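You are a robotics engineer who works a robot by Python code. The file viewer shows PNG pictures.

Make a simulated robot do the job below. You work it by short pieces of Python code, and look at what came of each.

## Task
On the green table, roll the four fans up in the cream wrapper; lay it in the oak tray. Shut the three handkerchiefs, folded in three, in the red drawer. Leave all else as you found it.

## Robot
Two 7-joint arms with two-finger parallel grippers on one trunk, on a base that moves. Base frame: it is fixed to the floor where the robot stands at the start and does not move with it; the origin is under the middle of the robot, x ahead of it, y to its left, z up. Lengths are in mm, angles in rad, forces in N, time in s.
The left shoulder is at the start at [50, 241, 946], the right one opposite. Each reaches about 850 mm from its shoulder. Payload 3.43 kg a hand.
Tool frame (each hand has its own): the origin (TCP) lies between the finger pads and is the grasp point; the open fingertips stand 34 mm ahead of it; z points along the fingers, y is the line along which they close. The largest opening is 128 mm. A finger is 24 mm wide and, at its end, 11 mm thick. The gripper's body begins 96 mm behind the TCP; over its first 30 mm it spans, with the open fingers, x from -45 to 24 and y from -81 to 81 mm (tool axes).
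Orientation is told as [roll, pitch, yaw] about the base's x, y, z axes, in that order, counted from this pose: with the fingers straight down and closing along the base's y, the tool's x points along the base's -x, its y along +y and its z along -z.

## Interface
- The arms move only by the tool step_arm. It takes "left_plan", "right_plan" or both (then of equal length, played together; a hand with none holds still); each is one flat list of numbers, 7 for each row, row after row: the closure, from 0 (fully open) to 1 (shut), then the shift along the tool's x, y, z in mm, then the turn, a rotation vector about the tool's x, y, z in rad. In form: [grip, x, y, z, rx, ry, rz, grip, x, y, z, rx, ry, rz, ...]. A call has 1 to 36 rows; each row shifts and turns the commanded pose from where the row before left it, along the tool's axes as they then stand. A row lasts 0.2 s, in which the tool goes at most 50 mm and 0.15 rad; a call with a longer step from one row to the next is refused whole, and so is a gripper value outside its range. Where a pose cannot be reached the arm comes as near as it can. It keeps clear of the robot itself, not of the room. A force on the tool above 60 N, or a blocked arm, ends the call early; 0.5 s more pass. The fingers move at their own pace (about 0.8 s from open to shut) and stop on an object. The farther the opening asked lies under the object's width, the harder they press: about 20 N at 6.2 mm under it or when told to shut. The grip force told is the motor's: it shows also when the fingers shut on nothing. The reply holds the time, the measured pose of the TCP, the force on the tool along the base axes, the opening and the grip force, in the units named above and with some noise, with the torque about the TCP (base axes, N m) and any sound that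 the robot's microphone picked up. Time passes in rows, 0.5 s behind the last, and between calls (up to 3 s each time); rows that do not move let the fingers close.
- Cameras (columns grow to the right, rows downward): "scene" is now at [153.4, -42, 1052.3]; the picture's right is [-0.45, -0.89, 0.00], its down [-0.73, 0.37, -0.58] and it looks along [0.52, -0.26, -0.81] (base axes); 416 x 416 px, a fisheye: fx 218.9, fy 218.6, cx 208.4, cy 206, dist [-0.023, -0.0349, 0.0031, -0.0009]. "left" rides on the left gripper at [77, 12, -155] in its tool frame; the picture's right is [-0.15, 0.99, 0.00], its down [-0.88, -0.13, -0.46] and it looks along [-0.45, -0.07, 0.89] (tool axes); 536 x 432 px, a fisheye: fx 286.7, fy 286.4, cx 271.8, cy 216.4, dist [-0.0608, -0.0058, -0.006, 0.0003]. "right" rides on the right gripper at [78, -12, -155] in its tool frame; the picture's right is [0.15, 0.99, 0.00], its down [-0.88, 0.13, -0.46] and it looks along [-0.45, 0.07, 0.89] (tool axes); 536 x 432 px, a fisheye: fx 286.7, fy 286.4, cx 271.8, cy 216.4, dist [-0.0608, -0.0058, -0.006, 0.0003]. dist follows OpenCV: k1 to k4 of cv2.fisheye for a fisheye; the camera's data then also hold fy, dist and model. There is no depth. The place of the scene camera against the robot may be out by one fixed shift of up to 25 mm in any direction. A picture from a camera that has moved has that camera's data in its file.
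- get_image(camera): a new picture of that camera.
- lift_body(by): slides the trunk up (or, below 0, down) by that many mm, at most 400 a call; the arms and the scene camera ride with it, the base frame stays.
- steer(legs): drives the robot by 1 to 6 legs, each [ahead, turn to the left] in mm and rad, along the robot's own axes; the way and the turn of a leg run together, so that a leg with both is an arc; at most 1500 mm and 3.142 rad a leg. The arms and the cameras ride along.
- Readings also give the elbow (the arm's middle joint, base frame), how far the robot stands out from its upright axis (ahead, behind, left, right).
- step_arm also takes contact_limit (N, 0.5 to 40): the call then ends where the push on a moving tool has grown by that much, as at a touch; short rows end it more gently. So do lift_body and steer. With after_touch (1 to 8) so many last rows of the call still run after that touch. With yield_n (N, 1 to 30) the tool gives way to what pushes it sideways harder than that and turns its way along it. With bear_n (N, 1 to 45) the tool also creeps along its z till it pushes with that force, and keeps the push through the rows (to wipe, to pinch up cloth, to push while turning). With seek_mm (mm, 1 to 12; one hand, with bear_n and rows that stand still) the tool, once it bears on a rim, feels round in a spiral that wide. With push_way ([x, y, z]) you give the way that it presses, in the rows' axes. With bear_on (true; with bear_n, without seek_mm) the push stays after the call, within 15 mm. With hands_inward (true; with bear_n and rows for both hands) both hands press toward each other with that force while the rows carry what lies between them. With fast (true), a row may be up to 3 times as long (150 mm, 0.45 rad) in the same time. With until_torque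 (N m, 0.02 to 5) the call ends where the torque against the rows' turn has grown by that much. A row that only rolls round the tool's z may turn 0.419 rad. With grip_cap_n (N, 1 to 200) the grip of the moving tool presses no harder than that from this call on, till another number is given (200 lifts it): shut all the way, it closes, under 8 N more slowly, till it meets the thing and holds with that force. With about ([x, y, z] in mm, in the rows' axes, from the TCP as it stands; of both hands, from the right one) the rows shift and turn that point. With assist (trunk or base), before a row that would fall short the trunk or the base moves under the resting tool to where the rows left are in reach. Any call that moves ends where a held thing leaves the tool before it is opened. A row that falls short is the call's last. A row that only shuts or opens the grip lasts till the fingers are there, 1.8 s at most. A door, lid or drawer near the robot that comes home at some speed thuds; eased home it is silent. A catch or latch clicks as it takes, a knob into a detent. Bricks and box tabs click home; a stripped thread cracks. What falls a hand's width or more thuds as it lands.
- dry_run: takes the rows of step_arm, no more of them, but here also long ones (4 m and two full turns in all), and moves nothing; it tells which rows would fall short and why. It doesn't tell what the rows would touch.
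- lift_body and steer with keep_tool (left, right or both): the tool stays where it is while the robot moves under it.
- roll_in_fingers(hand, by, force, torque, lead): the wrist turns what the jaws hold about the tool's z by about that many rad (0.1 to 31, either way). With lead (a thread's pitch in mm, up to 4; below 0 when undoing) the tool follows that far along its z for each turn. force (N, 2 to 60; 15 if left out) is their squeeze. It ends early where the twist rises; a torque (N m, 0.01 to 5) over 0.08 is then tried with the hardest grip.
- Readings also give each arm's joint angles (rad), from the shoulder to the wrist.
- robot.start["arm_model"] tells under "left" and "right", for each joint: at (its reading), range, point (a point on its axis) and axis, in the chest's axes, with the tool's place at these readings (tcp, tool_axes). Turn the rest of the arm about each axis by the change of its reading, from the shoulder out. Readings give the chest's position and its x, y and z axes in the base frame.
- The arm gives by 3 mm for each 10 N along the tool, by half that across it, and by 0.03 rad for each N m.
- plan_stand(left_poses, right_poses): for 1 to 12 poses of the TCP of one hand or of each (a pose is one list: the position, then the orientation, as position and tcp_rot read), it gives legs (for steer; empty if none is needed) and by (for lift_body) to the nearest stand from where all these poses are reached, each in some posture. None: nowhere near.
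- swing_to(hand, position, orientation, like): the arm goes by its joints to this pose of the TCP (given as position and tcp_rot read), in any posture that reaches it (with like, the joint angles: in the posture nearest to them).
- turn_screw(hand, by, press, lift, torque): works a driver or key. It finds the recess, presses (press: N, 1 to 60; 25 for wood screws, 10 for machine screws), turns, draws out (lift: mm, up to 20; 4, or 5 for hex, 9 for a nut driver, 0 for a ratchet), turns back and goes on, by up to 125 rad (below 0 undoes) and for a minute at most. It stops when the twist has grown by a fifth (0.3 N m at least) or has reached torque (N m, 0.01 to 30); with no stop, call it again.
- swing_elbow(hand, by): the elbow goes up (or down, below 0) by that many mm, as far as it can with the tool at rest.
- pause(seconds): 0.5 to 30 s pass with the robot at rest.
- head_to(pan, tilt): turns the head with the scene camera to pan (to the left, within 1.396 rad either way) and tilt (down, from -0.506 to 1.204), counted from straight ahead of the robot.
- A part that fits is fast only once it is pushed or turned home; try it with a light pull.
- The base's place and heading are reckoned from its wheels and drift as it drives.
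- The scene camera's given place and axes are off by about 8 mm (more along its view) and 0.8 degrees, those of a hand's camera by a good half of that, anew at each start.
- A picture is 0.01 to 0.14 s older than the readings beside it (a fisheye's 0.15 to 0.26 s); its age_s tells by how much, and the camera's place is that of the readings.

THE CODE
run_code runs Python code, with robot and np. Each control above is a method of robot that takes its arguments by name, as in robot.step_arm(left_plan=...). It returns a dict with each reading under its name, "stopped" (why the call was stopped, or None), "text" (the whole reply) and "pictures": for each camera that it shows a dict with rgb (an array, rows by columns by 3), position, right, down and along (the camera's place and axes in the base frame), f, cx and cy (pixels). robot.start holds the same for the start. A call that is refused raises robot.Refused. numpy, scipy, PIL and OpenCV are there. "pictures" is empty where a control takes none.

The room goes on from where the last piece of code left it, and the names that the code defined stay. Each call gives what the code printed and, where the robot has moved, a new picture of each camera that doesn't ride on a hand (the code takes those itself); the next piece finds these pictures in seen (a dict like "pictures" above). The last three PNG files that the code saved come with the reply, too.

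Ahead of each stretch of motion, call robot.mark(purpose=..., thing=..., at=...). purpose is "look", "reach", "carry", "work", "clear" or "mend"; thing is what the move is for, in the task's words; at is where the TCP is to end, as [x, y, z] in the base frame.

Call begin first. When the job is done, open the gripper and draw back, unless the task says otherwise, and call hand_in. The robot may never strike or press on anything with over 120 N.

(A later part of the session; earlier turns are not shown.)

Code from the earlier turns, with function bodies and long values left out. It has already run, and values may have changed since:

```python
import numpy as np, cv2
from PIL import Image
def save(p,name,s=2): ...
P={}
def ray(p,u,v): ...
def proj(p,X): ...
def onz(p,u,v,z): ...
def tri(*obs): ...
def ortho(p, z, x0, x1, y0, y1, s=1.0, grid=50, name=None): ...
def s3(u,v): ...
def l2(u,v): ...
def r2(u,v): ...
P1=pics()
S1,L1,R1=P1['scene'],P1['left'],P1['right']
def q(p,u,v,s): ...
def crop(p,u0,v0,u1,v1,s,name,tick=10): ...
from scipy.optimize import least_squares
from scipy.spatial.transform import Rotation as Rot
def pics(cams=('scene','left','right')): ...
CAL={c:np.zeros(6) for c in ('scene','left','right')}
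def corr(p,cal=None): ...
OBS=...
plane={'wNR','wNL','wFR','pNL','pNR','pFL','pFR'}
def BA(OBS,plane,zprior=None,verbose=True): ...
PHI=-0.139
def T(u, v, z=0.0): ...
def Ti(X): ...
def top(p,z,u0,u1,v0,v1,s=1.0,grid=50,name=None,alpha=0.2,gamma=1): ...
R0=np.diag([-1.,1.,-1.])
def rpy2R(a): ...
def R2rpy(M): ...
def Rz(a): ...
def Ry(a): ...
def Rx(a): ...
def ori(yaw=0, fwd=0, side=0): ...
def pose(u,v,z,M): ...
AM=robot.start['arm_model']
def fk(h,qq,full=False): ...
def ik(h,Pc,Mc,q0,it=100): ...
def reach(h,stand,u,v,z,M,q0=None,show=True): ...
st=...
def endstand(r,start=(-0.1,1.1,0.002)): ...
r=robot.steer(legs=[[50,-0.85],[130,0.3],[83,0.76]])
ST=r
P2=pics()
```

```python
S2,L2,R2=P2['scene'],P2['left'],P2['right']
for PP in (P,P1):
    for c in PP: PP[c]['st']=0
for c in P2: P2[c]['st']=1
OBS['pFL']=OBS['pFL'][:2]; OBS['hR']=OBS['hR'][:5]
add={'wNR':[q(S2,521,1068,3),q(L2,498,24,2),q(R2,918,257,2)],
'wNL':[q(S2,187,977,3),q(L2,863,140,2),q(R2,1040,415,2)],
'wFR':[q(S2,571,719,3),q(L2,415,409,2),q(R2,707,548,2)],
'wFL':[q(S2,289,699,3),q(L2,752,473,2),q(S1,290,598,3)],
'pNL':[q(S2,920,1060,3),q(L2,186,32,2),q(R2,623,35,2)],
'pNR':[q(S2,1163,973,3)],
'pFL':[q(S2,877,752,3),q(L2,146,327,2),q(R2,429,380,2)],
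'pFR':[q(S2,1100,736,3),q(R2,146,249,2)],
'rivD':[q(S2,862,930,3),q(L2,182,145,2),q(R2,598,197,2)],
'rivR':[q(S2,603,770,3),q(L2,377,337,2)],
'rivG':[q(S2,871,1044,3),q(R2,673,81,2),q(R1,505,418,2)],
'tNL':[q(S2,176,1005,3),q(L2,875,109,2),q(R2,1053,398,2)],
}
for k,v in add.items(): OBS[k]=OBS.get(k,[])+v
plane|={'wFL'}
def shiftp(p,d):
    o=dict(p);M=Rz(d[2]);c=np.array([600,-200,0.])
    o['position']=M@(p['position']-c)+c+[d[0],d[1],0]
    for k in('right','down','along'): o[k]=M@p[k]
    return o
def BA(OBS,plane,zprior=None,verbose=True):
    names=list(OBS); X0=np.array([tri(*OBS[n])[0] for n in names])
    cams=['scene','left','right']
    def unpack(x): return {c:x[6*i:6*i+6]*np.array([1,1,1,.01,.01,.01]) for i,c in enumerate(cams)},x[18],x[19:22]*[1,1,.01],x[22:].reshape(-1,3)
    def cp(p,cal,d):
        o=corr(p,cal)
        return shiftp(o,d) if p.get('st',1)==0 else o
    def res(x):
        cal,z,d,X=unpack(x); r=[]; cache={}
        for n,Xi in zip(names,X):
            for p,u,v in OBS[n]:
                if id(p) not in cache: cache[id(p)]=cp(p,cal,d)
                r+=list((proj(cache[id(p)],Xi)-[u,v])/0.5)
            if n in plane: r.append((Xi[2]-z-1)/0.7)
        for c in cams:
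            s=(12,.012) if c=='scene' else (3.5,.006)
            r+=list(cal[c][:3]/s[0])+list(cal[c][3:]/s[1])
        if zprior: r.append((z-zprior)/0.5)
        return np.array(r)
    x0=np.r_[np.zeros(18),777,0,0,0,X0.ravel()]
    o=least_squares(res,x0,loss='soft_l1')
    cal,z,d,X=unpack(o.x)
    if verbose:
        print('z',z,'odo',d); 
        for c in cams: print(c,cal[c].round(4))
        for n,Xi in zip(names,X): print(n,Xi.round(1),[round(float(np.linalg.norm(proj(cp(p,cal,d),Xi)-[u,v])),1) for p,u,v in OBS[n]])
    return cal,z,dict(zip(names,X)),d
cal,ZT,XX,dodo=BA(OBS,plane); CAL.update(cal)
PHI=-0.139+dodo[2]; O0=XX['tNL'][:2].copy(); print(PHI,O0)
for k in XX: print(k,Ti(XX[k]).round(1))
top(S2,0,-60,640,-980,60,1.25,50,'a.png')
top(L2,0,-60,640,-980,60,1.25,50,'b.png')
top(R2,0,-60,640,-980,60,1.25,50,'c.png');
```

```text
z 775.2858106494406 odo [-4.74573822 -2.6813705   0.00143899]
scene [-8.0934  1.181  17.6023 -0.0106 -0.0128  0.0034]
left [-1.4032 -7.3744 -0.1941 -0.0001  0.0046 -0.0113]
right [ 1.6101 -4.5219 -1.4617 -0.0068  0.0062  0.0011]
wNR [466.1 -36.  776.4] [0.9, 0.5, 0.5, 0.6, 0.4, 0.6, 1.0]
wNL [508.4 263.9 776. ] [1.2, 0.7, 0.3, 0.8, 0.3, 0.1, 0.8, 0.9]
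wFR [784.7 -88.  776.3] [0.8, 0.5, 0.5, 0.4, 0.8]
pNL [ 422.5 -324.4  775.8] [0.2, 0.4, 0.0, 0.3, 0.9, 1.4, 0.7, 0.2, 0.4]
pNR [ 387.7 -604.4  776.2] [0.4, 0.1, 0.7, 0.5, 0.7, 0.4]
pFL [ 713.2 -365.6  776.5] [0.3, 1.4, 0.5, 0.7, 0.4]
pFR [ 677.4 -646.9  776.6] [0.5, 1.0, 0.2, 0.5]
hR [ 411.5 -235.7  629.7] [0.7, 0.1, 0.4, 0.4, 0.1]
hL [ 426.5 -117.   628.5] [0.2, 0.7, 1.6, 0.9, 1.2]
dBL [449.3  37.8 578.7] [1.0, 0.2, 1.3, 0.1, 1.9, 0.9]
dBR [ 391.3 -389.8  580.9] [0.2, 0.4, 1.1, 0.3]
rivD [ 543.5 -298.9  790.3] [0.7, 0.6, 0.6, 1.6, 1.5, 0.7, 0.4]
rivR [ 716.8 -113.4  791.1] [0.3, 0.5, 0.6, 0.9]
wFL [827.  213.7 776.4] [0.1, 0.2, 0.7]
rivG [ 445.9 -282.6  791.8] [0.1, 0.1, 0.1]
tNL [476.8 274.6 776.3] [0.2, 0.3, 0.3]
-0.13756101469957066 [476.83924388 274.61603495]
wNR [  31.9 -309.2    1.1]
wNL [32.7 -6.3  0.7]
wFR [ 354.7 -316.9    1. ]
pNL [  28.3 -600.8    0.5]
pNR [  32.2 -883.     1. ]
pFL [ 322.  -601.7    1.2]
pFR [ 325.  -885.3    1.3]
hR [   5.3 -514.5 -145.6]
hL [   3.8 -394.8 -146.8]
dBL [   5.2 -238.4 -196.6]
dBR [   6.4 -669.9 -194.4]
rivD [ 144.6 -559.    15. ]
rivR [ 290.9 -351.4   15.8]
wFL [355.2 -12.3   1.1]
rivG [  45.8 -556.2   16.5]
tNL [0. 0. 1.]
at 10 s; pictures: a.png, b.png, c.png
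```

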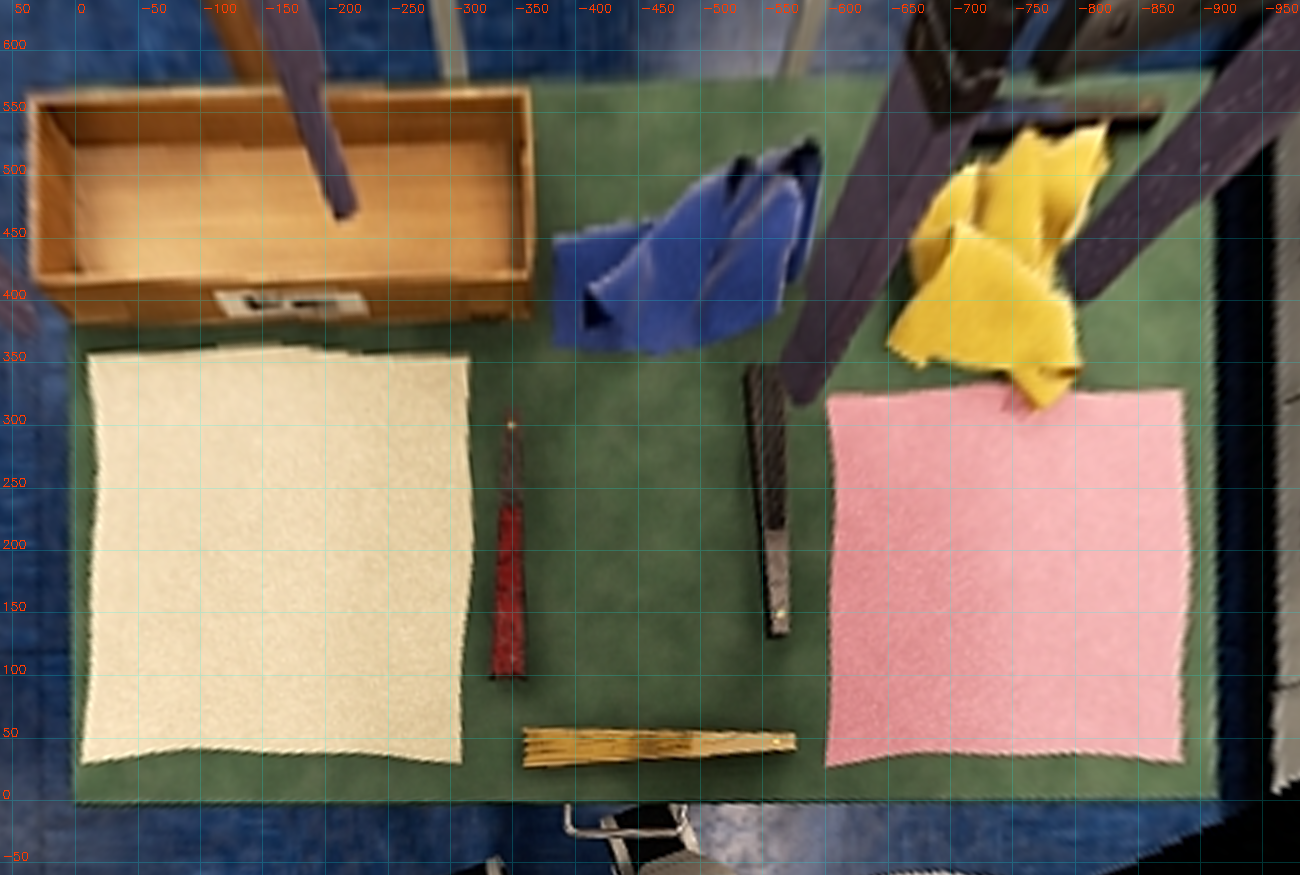

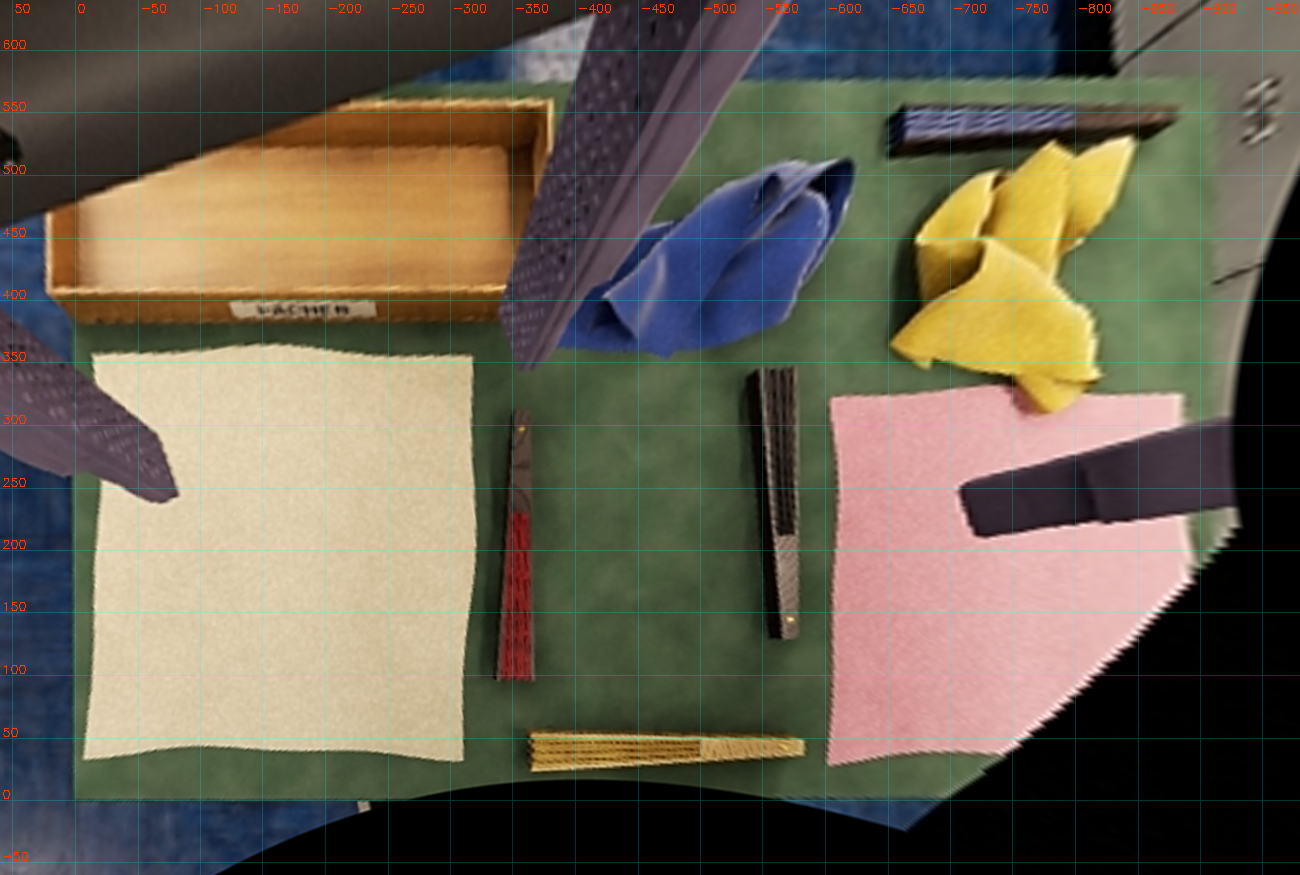

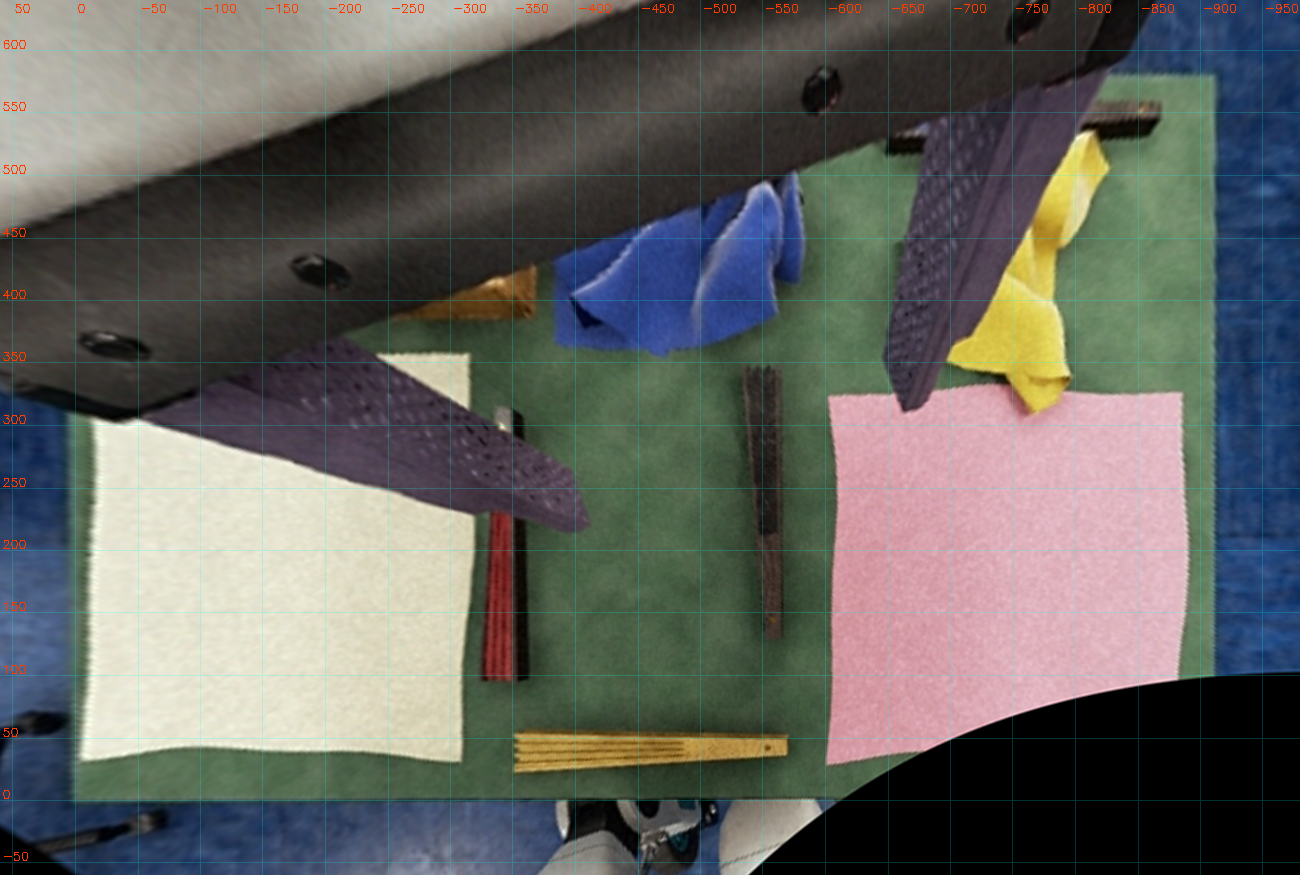

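```python
def hand(r,h): return np.array(r[h+'_position'],float),rpy2R(r[h+'_tcp_rot'])
def overlay(p,pts,u0,v0,u1,v1,s,cols=None,raw=False):
    im=np.ascontiguousarray(cv2.resize(p['rgb'][v0:v1,u0:u1],None,fx=s,fy=s,interpolation=cv2.INTER_CUBIC))
    im=(255*(im/255.)**0.7).astype(np.uint8)
    for pp,col in ((corr(p),(0,255,0)),(p,(255,0,0)))[:2 if raw else 1]:
        for X in pts:
            u,v=proj(pp,X); cv2.circle(im,(int((u-u0+.5)*s),int((v-v0+.5)*s)),3,col,-1)
    return im
ims=[]
for h,p in (('left',L2),('right',R2)):
    Pp,M=hand(ST,h)
    pts=[Pp+M@[x,sy*y,z] for x in(-12,12) for sy in(-1,1) for y,z in((64,34),(75,34),(64,0),(64,-40))]
    ims.append(np.hstack([overlay(p,pts,100,150,220,300,5,raw=True),overlay(p,pts,330,150,450,300,5,raw=True)]))
Image.fromarray(np.vstack(ims)).save('a.png')
a=np.hstack([top(p,15,70,360,-390,-310,3.5,20,gamma=.7) for p in (L2,S2)]+[top(p,15,70,360,-590,-510,3.5,20,gamma=.6) for p in (L2,R2)])
Image.fromarray(a).save('b.png')
a=np.vstack([top(p,15,0,80,-600,-330,4,20) for p in (L2,R2)]+[top(p,15,490,570,-890,-620,4,20,gamma=.6) for p in (L2,R2)])
Image.fromarray(a).save('c.png')
```

```text
at 10 s; pictures: a.png, b.png, c.png
```

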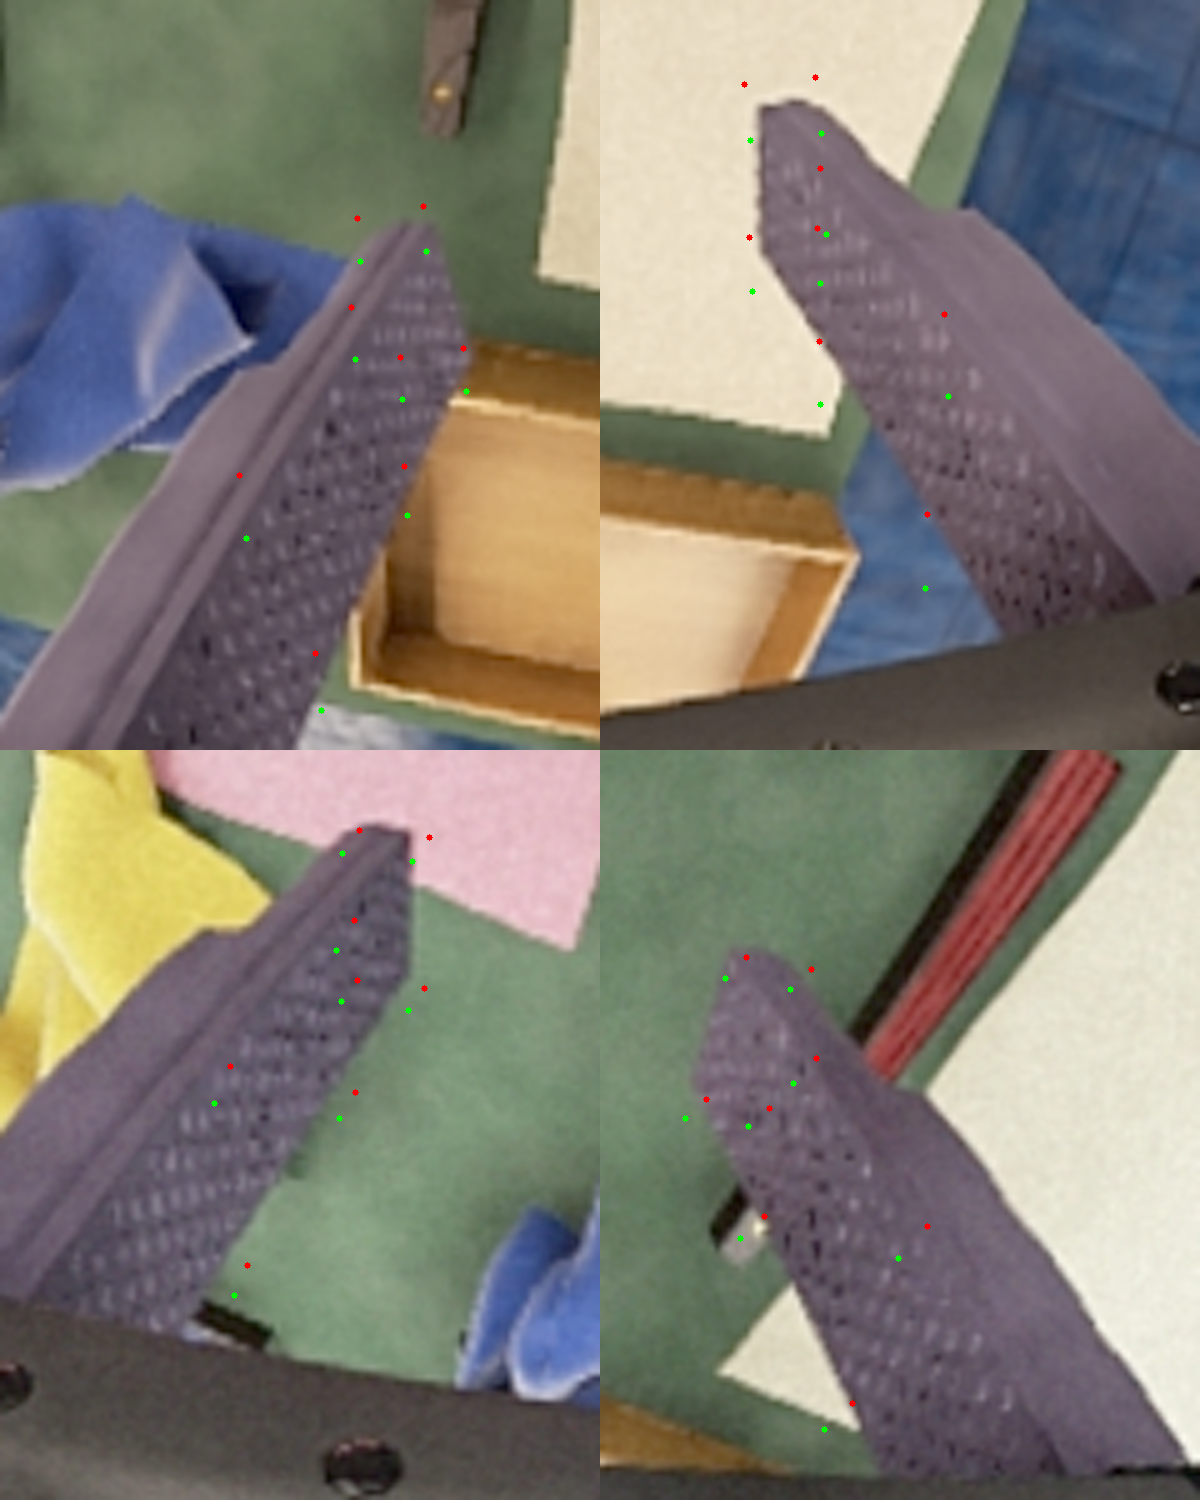

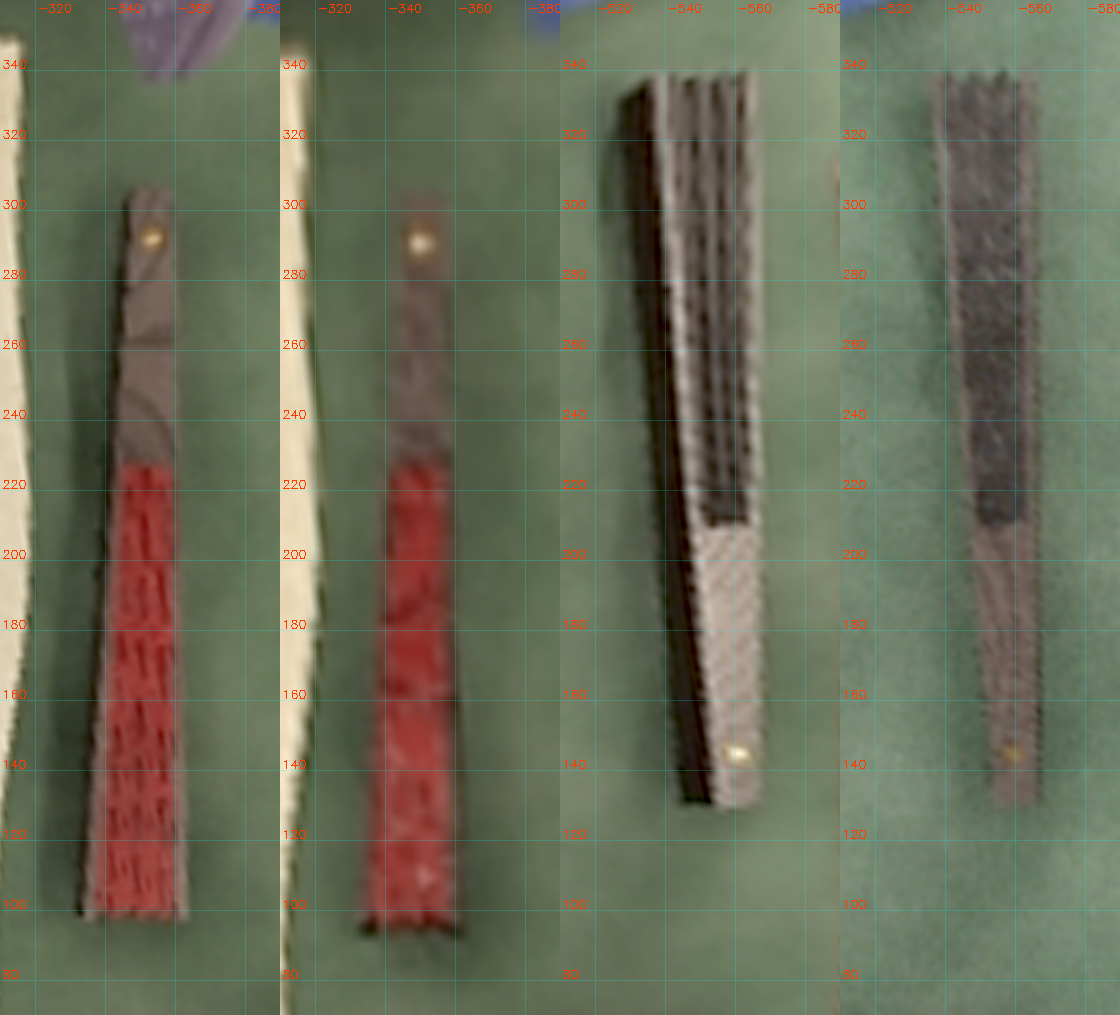

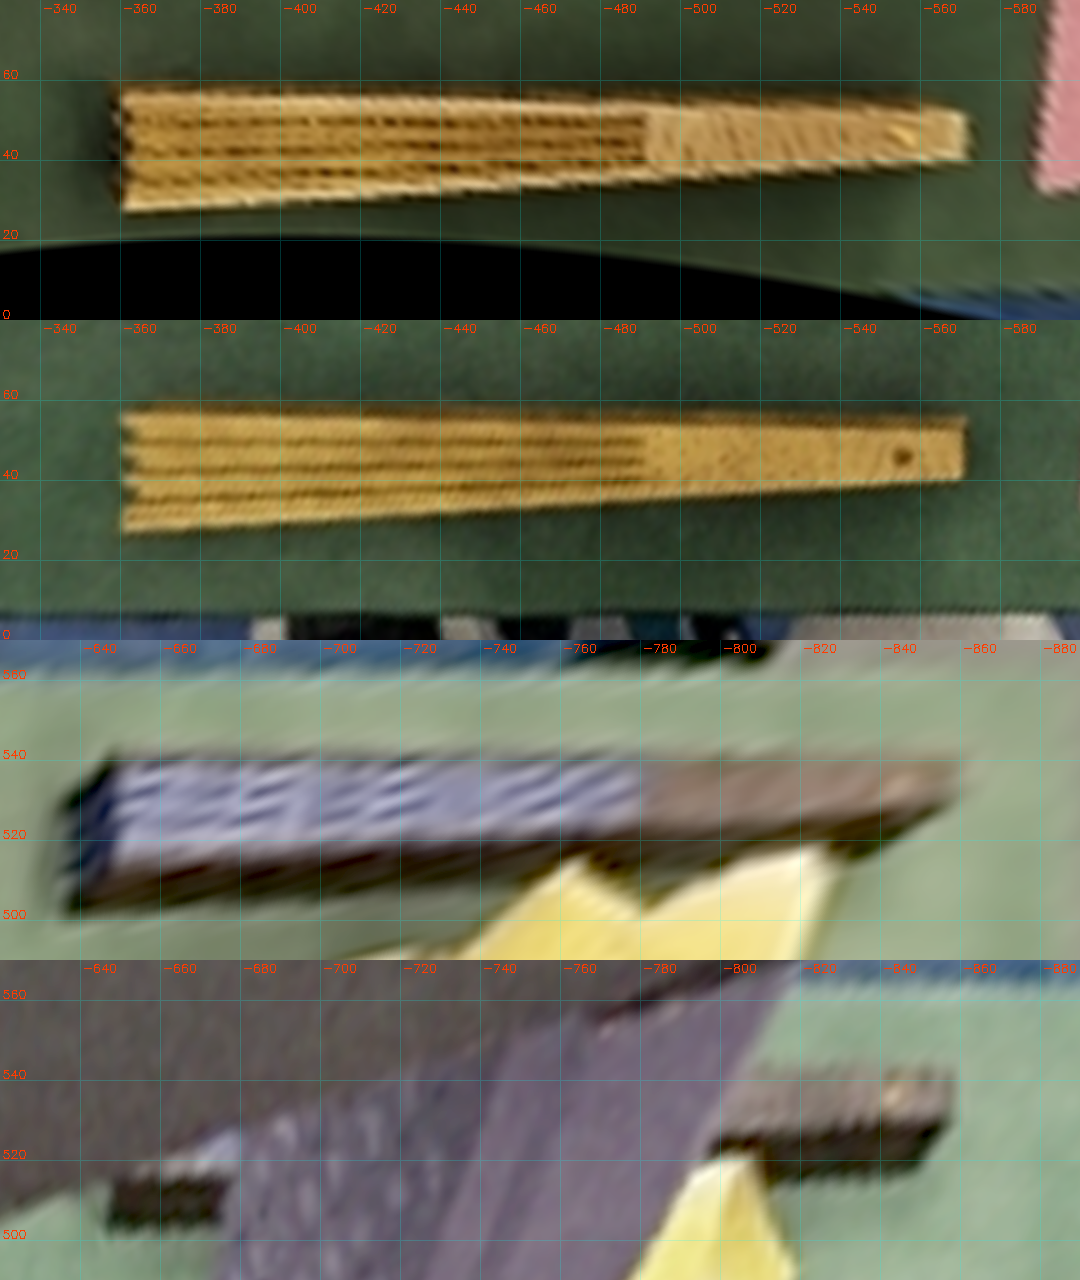

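```python
FIX=[]
for h,p,obs in (('left',L2,[(100,430,224),(100,469,358),(330,157,106),(330,162,255)]),('right',R2,[(100,412,83),(100,410,225),(330,127,200),(330,92,335)])):
    Pp,M=hand(ST,h)
    for (u0,a,b),t in zip(obs,[(11.5,-64,34),(-11.5,-64,34),(11.5,64,34),(-11.5,64,34)]):
        FIX.append((p,Pp+M@np.array(t),u0+a/5-.5,150+b/5-.5))
def BA(OBS,plane,zprior=None,verbose=True):
    names=list(OBS); X0=np.array([tri(*OBS[n])[0] for n in names])
    cams=['scene','left','right']
    def unpack(x): return {c:x[6*i:6*i+6]*np.array([1,1,1,.01,.01,.01]) for i,c in enumerate(cams)},x[18],x[19:22]*[1,1,.01],x[22:].reshape(-1,3)
    def cp(p,cal,d):
        o=corr(p,cal)
        return shiftp(o,d) if p.get('st',1)==0 else o
    def res(x):
        cal,z,d,X=unpack(x); r=[]; cache={}
        for n,Xi in zip(names,X):
            for p,u,v in OBS[n]:
                if id(p) not in cache: cache[id(p)]=cp(p,cal,d)
                r+=list((proj(cache[id(p)],Xi)-[u,v])/0.5)
            if n in plane: r.append((Xi[2]-z-1)/0.7)
        for p,Xi,u,v in FIX: r+=list((proj(cp(p,cal,d),Xi)-[u,v])/0.6)
        for c in cams:
            s=(12,.012) if c=='scene' else (3.5,.006)
            r+=list(cal[c][:3]/s[0])+list(cal[c][3:]/s[1])
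        if zprior: r.append((z-zprior)/0.5)
        return np.array(r)
    x0=np.r_[np.zeros(18),777,0,0,0,X0.ravel()]
    o=least_squares(res,x0,loss='soft_l1')
    cal,z,d,X=unpack(o.x)
    if verbose:
        print('z',z,'odo',d); 
        for c in cams: print(c,cal[c].round(4))
        print([ (proj(cp(p,cal,d),Xi)-[u,v]).round(1) for p,Xi,u,v in FIX])
    return cal,z,dict(zip(names,X)),d
cal,ZT,XX,dodo=BA(OBS,plane); CAL.update(cal)
PHI=-0.139+dodo[2]; O0=XX['tNL'][:2].copy(); print(PHI,O0)
for k in XX: print(k,Ti(XX[k]).round(1))
print('base',Ti([219.1,-122.2,0]),0.203-PHI)
```

```text
z 777.123972892792 odo [-3.91090636 -1.27388316  0.00177501]
scene [-10.2189  -3.2393  20.1986  -0.0105  -0.0103   0.0039]
left [-2.1834 -2.5102  1.0213 -0.0002  0.0045 -0.0089]
right [ 1.6068  0.317  -0.4993 -0.0058  0.0041  0.0029]
[array([ 0. , -0.5]), array([-0.2,  0.1]), array([0.1, 0.5]), array([-0.5, -0.1]), array([ 0.3, -0.1]), array([-0. ,  0.4]), array([ 0.3, -0.1]), array([-0.3,  0. ])]
-0.1372249887941612 [482.57716162 274.56498134]
wNR [  31.1 -308.8    1.2]
wNL [32.8 -6.3  0.5]
wFR [ 353.3 -317.4    1.1]
pNL [  26.8 -599.5    0.7]
pNR [  30.5 -881.5    1. ]
pFL [ 319.9 -601.3    1.2]
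pFR [ 322.4 -884.9    1.2]
hR [   4.1 -513.5 -145.3]
hL [   3.2 -394.5 -147.2]
dBL [   4.8 -238.1 -196.7]
dBR [   4.5 -668.3 -192.8]
rivD [ 142.9 -558.2   15.1]
rivR [ 289.8 -351.7   15.2]
wFL [354.7 -13.2   1.1]
rivG [  44.3 -555.1   17. ]
tNL [0.  0.  0.9]
base [-206.72496794 -429.07744376 -777.12397289] 0.3402249887941612
at 10 s; pictures: none, as the robot has not moved
```

```python
from scipy.interpolate import PchipInterpolator
HP=np.pi/2
def vec2pose(w):
    M=ori(w[3],w[4],w[5]); return T(w[0],w[1],w[2])-34*M[:,2],M
def pose2vec(Pp,M,op,near=None):
    A=Rz(-PHI)@M@R0.T
    a=Rot.from_matrix(A).as_euler('YXZ'); yaw=a[2]
    if near is not None: yaw+=2*np.pi*np.round((near[3]-yaw)/(2*np.pi))
    return np.r_[Ti(Pp+34*M[:,2]),yaw,-a[0],a[1],op]
CUR={h:pose2vec(*hand(ST,h),128.) for h in('left','right')}
def meas(h,r=None):
    r=r or ST
    return pose2vec(*hand(r,h),r[h+'_gripper_width'],CUR[h])
def fill(prev,w):
    w=list(w)+[None]*(7-len(w)); return np.array([p if x is None else x for p,x in zip(prev,w)],float)
def traj(h,wps,v=220,om=0.62,ts=None):
    W=[CUR[h].copy()]
    for w in wps: W.append(fill(W[-1],w))
    W=np.array(W)
    if ts is None:
        ts=[]
        for i,(a,b) in enumerate(zip(W[:-1],W[1:])):
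            pa,Ma=vec2pose(a);pb,Mb=vec2pose(b)
            vv=v[i] if hasattr(v,'__len__') else v
            ang=np.linalg.norm(b[3:6]-a[3:6])
            ts.append(max(np.linalg.norm(pb-pa)/vv,ang/om,abs(a[6]-b[6])/160,0.2))
    return W,np.r_[0,np.cumsum(ts)]
def sample(W,t,n):
    from scipy.interpolate import CubicHermiteSpline
    d=PchipInterpolator(t,W).derivative()(t) if len(t)>2 else np.zeros_like(W)
    sl0=(W[1]-W[0])/(t[1]-t[0]); sl1=(W[-1]-W[-2])/(t[-1]-t[-2])
    d[0]=0.5*sl0; d[-1]=0.3*sl1
    return CubicHermiteSpline(t,W,d)(np.linspace(0,t[-1],n+1))
def torows(V):
    rows=[]; pa,Ma=vec2pose(V[0])
    for w in V[1:]:
        pb,Mb=vec2pose(w)
        rows.append([float(np.clip(1-w[6]/128,0,1))]+list(Ma.T@(pb-pa))+list(Rot.from_matrix(Ma.T@Mb).as_rotvec()))
        pa,Ma=pb,Mb
    return np.array(rows)
def build(left=None,right=None,v=220,om=0.62,ts=None,hold=0):
    tr={h:traj(h,w,v,om,ts) for h,w in(('left',left),('right',right)) if w is not None}
    if len(tr)==2 and len(tr['left'][1])==len(tr['right'][1]):
        t=np.r_[0,np.cumsum(np.maximum(np.diff(tr['left'][1]),np.diff(tr['right'][1])))]
        tr={h:(tr[h][0],t) for h in tr}
    n=int(np.ceil(max(t[-1] for W,t in tr.values())/0.2-1e-6))
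    while True:
        V={h:sample(W,t,n) for h,(W,t) in tr.items()}; rows={h:torows(V[h]) for h in V}
        if all(np.linalg.norm(r[:,1:4],axis=1).max()<49.5 and np.linalg.norm(r[:,4:],axis=1).max()<0.148 for r in rows.values()): break
        n+=1
    if hold:
        V={h:np.vstack([V[h]]+[V[h][-1:]]*hold) for h in V}; rows={h:torows(V[h]) for h in V}
    return V,rows
def report(r,hs=('left','right')):
    print('t',r['time'],'stopped:',r['stopped'])
    for h in hs:
        m=meas(h,r); print(' ',h,'tip',m[:3].round(1),'ang',m[3:6].round(3),'w',m[6],'gf',r[h+'_finger_force'],'F',r[h+'_ft_force'],'q',np.round(r[h+'_joint angles'],2),'err',(m-CUR[h])[:3].round(1))
    for l in r['text'].split('\n'):
        if ':' not in l or l.split(':')[0].strip() not in r: print('  >',l)
        elif any(k in l for k in('sound','heard')): print('  >',l)
def go(left=None,right=None,v=220,om=0.62,ts=None,hold=0,dry=False,purpose=None,thing=None,quiet=False,**kw):
    global ST
    V,rows=build(left,right,v,om,ts,hold); n=len(next(iter(rows.values())))
    if dry:
        r=robot.dry_run(**{h+'_plan':[float(x) for x in rows[h][:36].ravel()] for h in rows}); print(n,'rows;',r['text']); return r
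    if purpose:
        h0=list(V)[0]; robot.mark(purpose=purpose,thing=thing,at=[round(float(x),1) for x in vec2pose(V[h0][-1])[0]])
    for i in range(0,n,36):
        r=robot.step_arm(**{h+'_plan':[float(x) for x in rows[h][i:i+36].ravel()] for h in rows},**kw); ST=r
        for h in V: CUR[h]=V[h][min(i+36,n)].copy()
        if r['stopped']: break
    if not quiet: report(r,list(V))
    for h in V:
        m=meas(h,r)
        if r['stopped'] or kw.get('bear_n') or kw.get('yield_n') or np.linalg.norm((m-CUR[h])[:3])>6: CUR[h][:6]=m[:6]
    return r
print(CUR)
go(left=[[205,-320,110,0.1,0,0,60],[190,-350,45,-0.01,0,0,48]],right=[[430,-700,150,-1.2,0.1,0,60],[520,-730,75,-HP+0.038,0.12,0,42]],dry=True)
go(right=[[430,-700,150,-1.2,0.1,0,60],[520,-730,75,-HP+0.038,0.12,0,42],[530,-730,5]],dry=True);
```

```text
{'left': array([ 219.04463837, -235.02426223,  238.47624811,    0.3432251 ,   -0.00289293,    0.00215197,  128.        ]), 'right': array([ 210.92214429, -565.93203681,  203.47602711,    0.34322499,   -0.        ,    0.        ,  128.        ])}
17 rows; every row is in reach
18 rows; every row is in reach
at 10 s; pictures: scene
```

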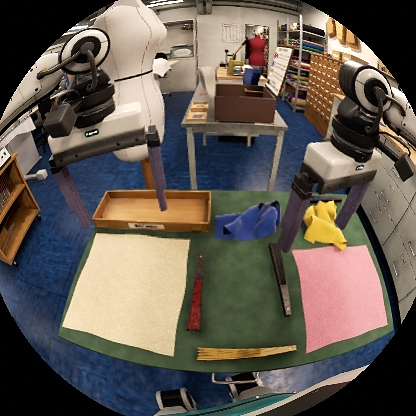

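```python
go(left=[[200,-325,130,0.1,0,0,70],[187,-350,45,-0.014,0,0,48]],right=[[440,-700,150,-1.15,0.09,0,65],[521,-730,70,-HP+0.038,0.12,0,42]],purpose='reach',thing='red fan and blue fan')
P3=pics()
save(P3['left'],'left.png'); save(P3['right'],'right.png')
a=np.hstack([top(P3['left'],15,70,320,-400,-300,3,20,gamma=.7),top(P3['right'],15,390,640,-870,-610,3,20,gamma=.7)]); Image.fromarray(a).save('a.png')
```

```text
t 14.0 stopped: None
  left tip [ 186.9 -349.8   45. ] ang [-0.015  0.002  0.003] w 47.9 gf 0.0 F [-1.9, 0.9, 1.3] q [ 1.57  0.04 -1.74  1.56 -1.57  1.4  -1.98] err [-0.1  0.2 -0. ]
  right tip [ 520.3 -729.6   69.7] ang [-1.53   0.119  0.002] w 41.8 gf 0.1 F [-0.8, 0.8, 1.3] q [ 1.6   0.9  -1.78  0.82 -1.46  1.33 -1.36] err [-0.7  0.4 -0.3]
at 14 s; pictures: scene, left.png, right.png, a.png
```

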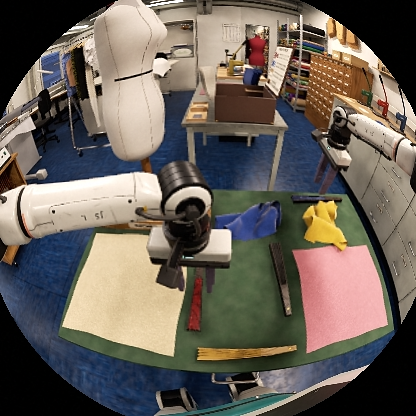

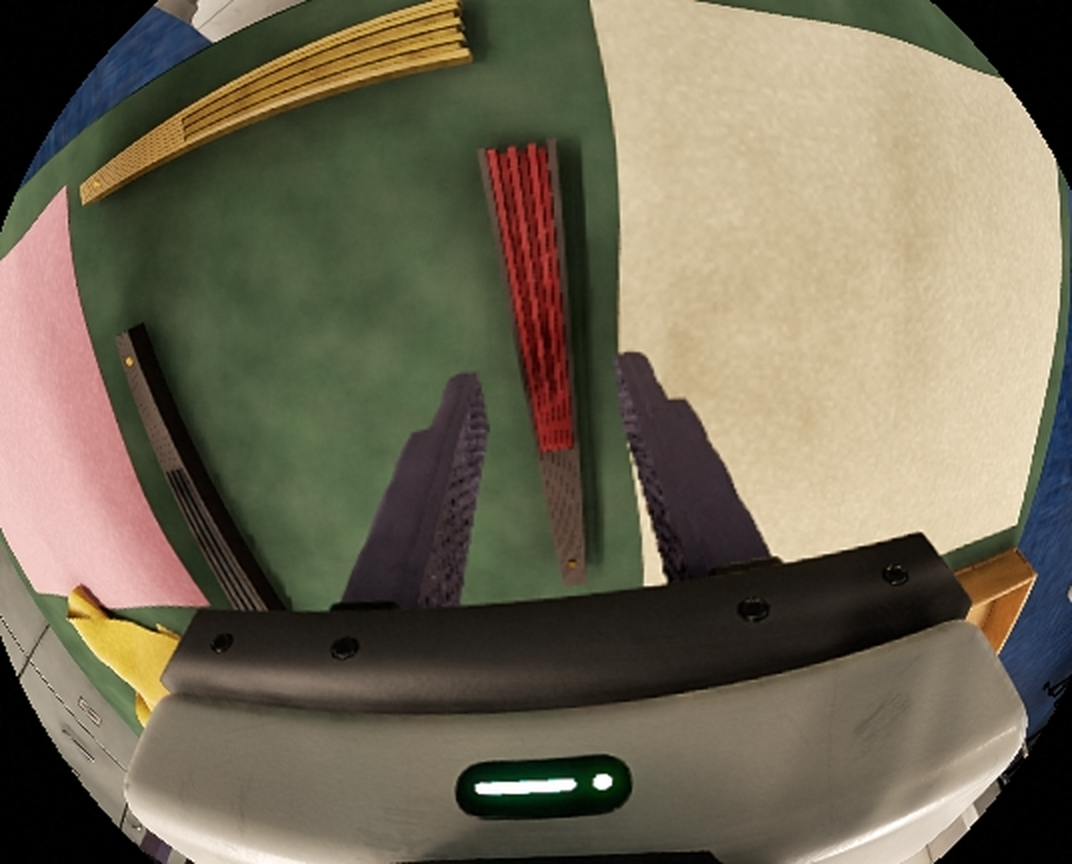

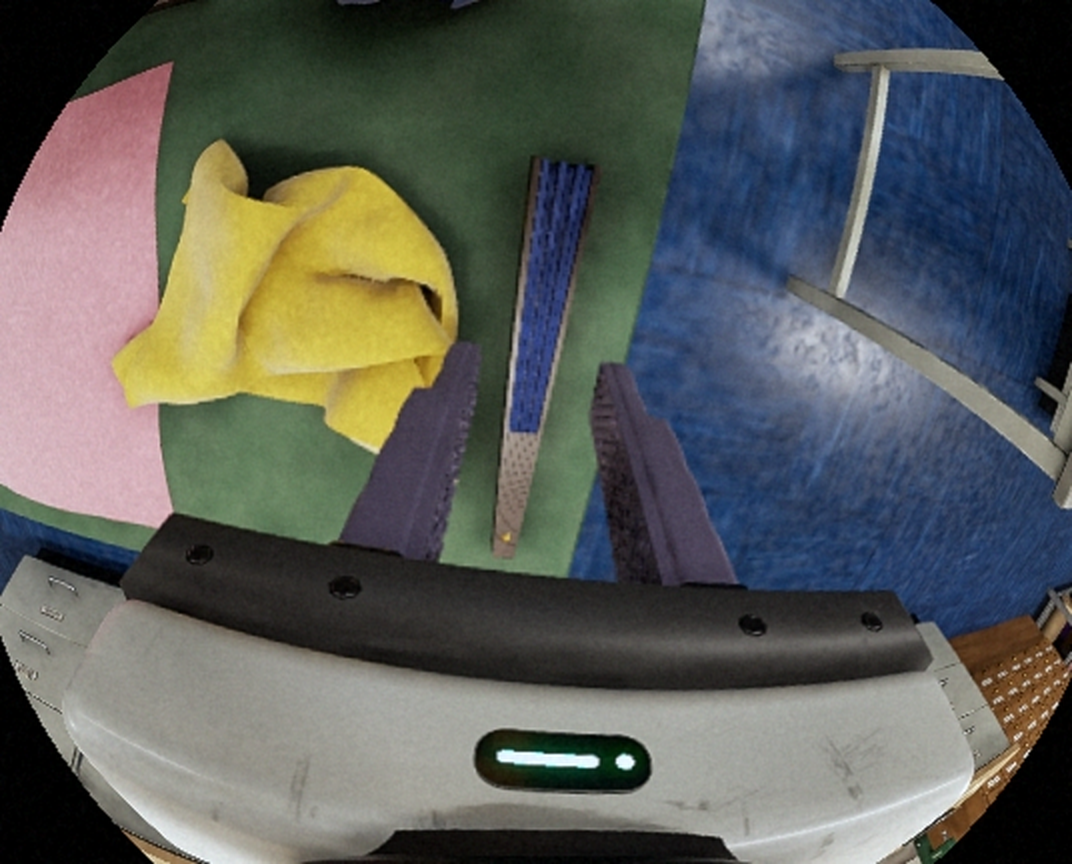

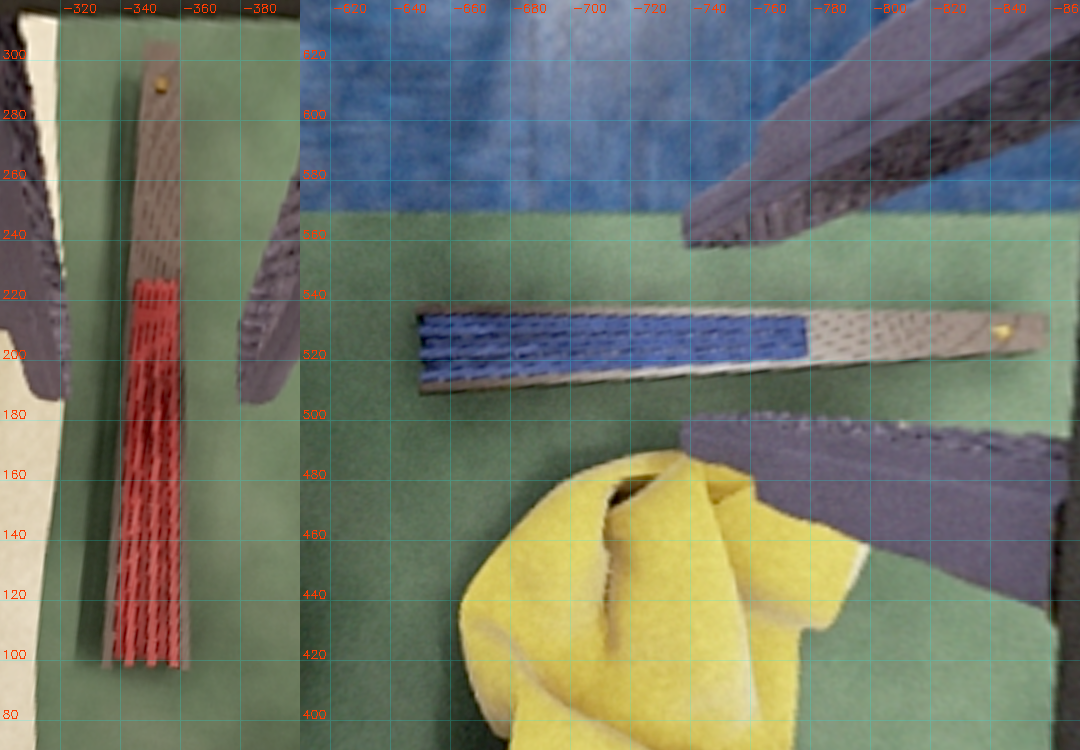

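```python
go(left=[[187,-350.6,4,-0.024,0,0,40]],right=[[526.3,-730,5.5,-HP+0.033,0.07,0,36]],v=110,purpose='reach',thing='red fan and blue fan')
go(left=[[None]*6+[10]],right=[[None]*6+[10]],ts=[0.2],hold=2,purpose='reach',thing='red fan and blue fan');
```

```text
t 15.2 stopped: None
  left tip [ 186.8 -350.6    4.5] ang [-0.024  0.002  0.004] w 40.5 gf 0.0 F [-0.7, -0.7, 2.3] q [ 1.51  0.03 -1.8   1.52 -1.63  1.34 -2.  ] err [-0.2  0.   0.5]
  right tip [ 525.8 -729.3    5.4] ang [-1.538  0.068  0.   ] w 36.0 gf 0.0 F [0.2, 0.1, 0.8] q [ 1.44  0.73 -1.75  0.5  -1.39  1.29 -1.5 ] err [-0.5  0.7 -0.1]
t 16.4 stopped: None
  left tip [ 186.8 -350.4    4. ] ang [-0.022  0.002  0.004] w 22.8 gf 19.6 F [0.2, -0.3, 2.0] q [ 1.51  0.03 -1.8   1.52 -1.63  1.34 -2.  ] err [-0.2  0.2 -0. ]
  right tip [ 526.  -729.5    5.6] ang [-1.54   0.07  -0.002] w 23.8 gf 20.1 F [1.0, 0.0, 1.2] q [ 1.44  0.73 -1.75  0.5  -1.39  1.29 -1.5 ] err [-0.3  0.5  0.1]
at 16 s; pictures: scene
```

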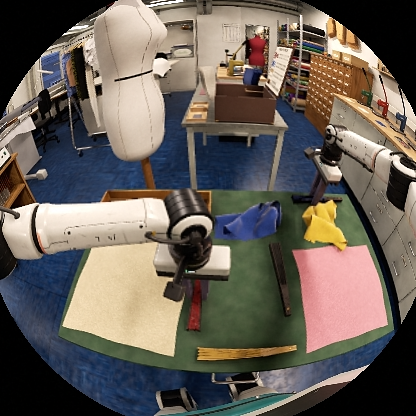

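```python
go(left=[[188,-345,45,0.1],[199,-200,55,HP-0.15],[200,-176.5,25,HP],[200,-176.5,6.5]],
   right=[[515,-728,75,-HP,0.07],[400,-670,125,-HP,0.02],[370,-655,125,-HP,0],[355,-648,125]],v=[160,220,120,50],purpose='carry',thing='red fan')
P4=pics(('left',)); save(P4['left'],'left.png')
```

```text
t 20.3 stopped: None
  left tip [ 199.7 -175.8    6. ] ang [1.568 0.002 0.005] w 22.8 gf 19.8 F [-2.9, 1.0, 1.7] q [ 1.56  0.45 -1.84  1.62 -1.6   1.3  -0.74] err [-0.3  0.7 -0.5]
  right tip [ 355.  -648.2  125.1] ang [-1.572 -0.002  0.004] w 23.8 gf 19.9 F [1.5, -0.6, -0.4] q [ 1.82  1.18 -1.81  1.69 -1.48  1.56 -0.74] err [-0.  -0.2  0.1]
at 20 s; pictures: scene, left.png
```

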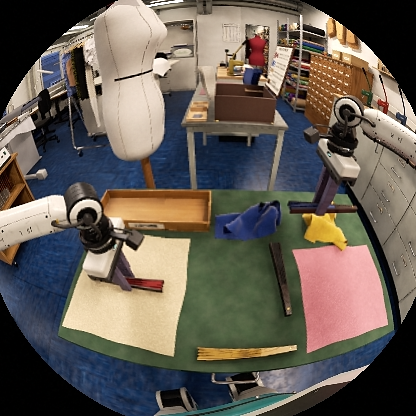

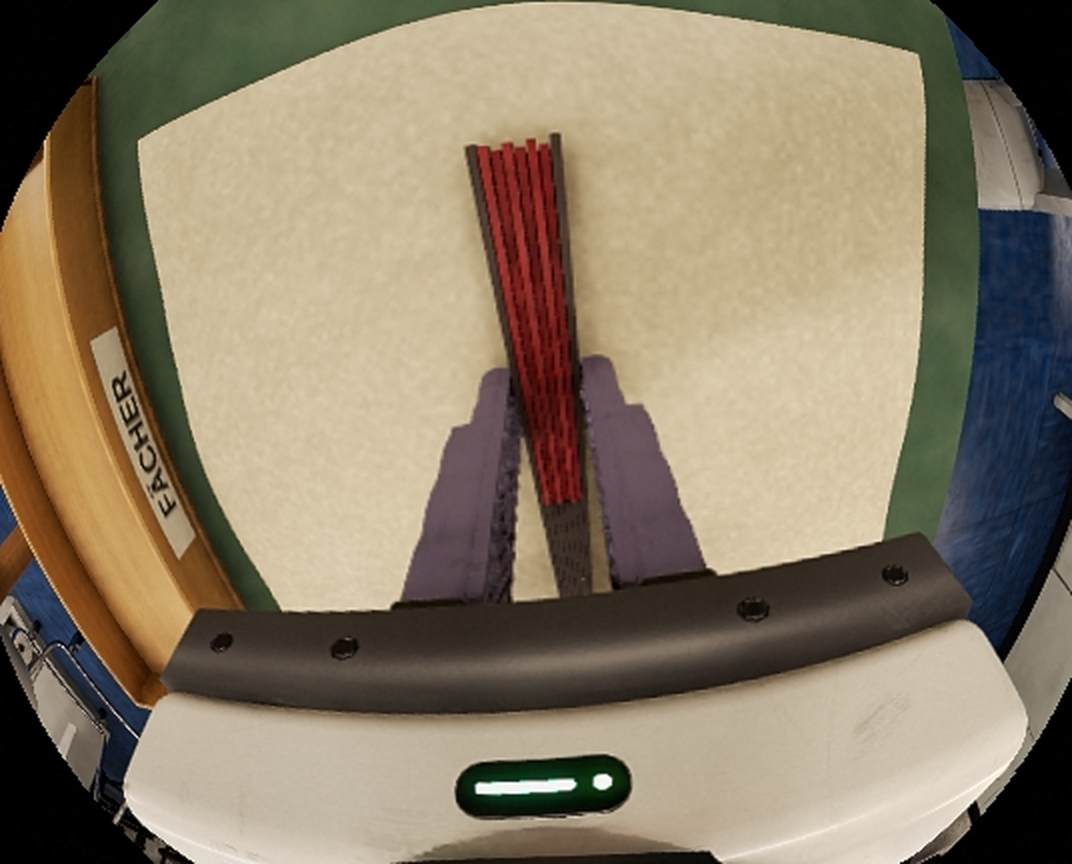

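```python
wp=[[None]*6+[34],[200,-180,40,HP,0,0,38],[70,-415,60,HP,0,0,40],[43,-450,30,HP+0.019,0,0,40],[43,-450,4]]
r=go(left=wp,ts=[0.6,0.4,1.4,0.4,0.5],dry=True)
if 'every row is in reach' in r['text']:
    go(left=wp[:4],ts=[0.6,0.4,1.4,0.5],purpose='reach',thing='gold fan')
    P4=pics(('left','scene')); save(P4['left'],'left.png')
    top(P4['left'],15,0,120,-600,-330,4,20,'a.png'); top(P4['scene'],15,20,380,-340,20,2.5,20,'b.png')
```

```text
18 rows; every row is in reach
t 23.9 stopped: None
  left tip [  43.1 -450.1   30. ] ang [ 1.589 -0.003  0.002] w 40.8 gf 0.1 F [0.5, -0.5, 0.5] q [ 1.57 -0.2  -1.79  1.86 -1.63  1.36  0.17] err [ 0.1 -0.1 -0. ]
at 24 s; pictures: scene, left.png, a.png, b.png
```

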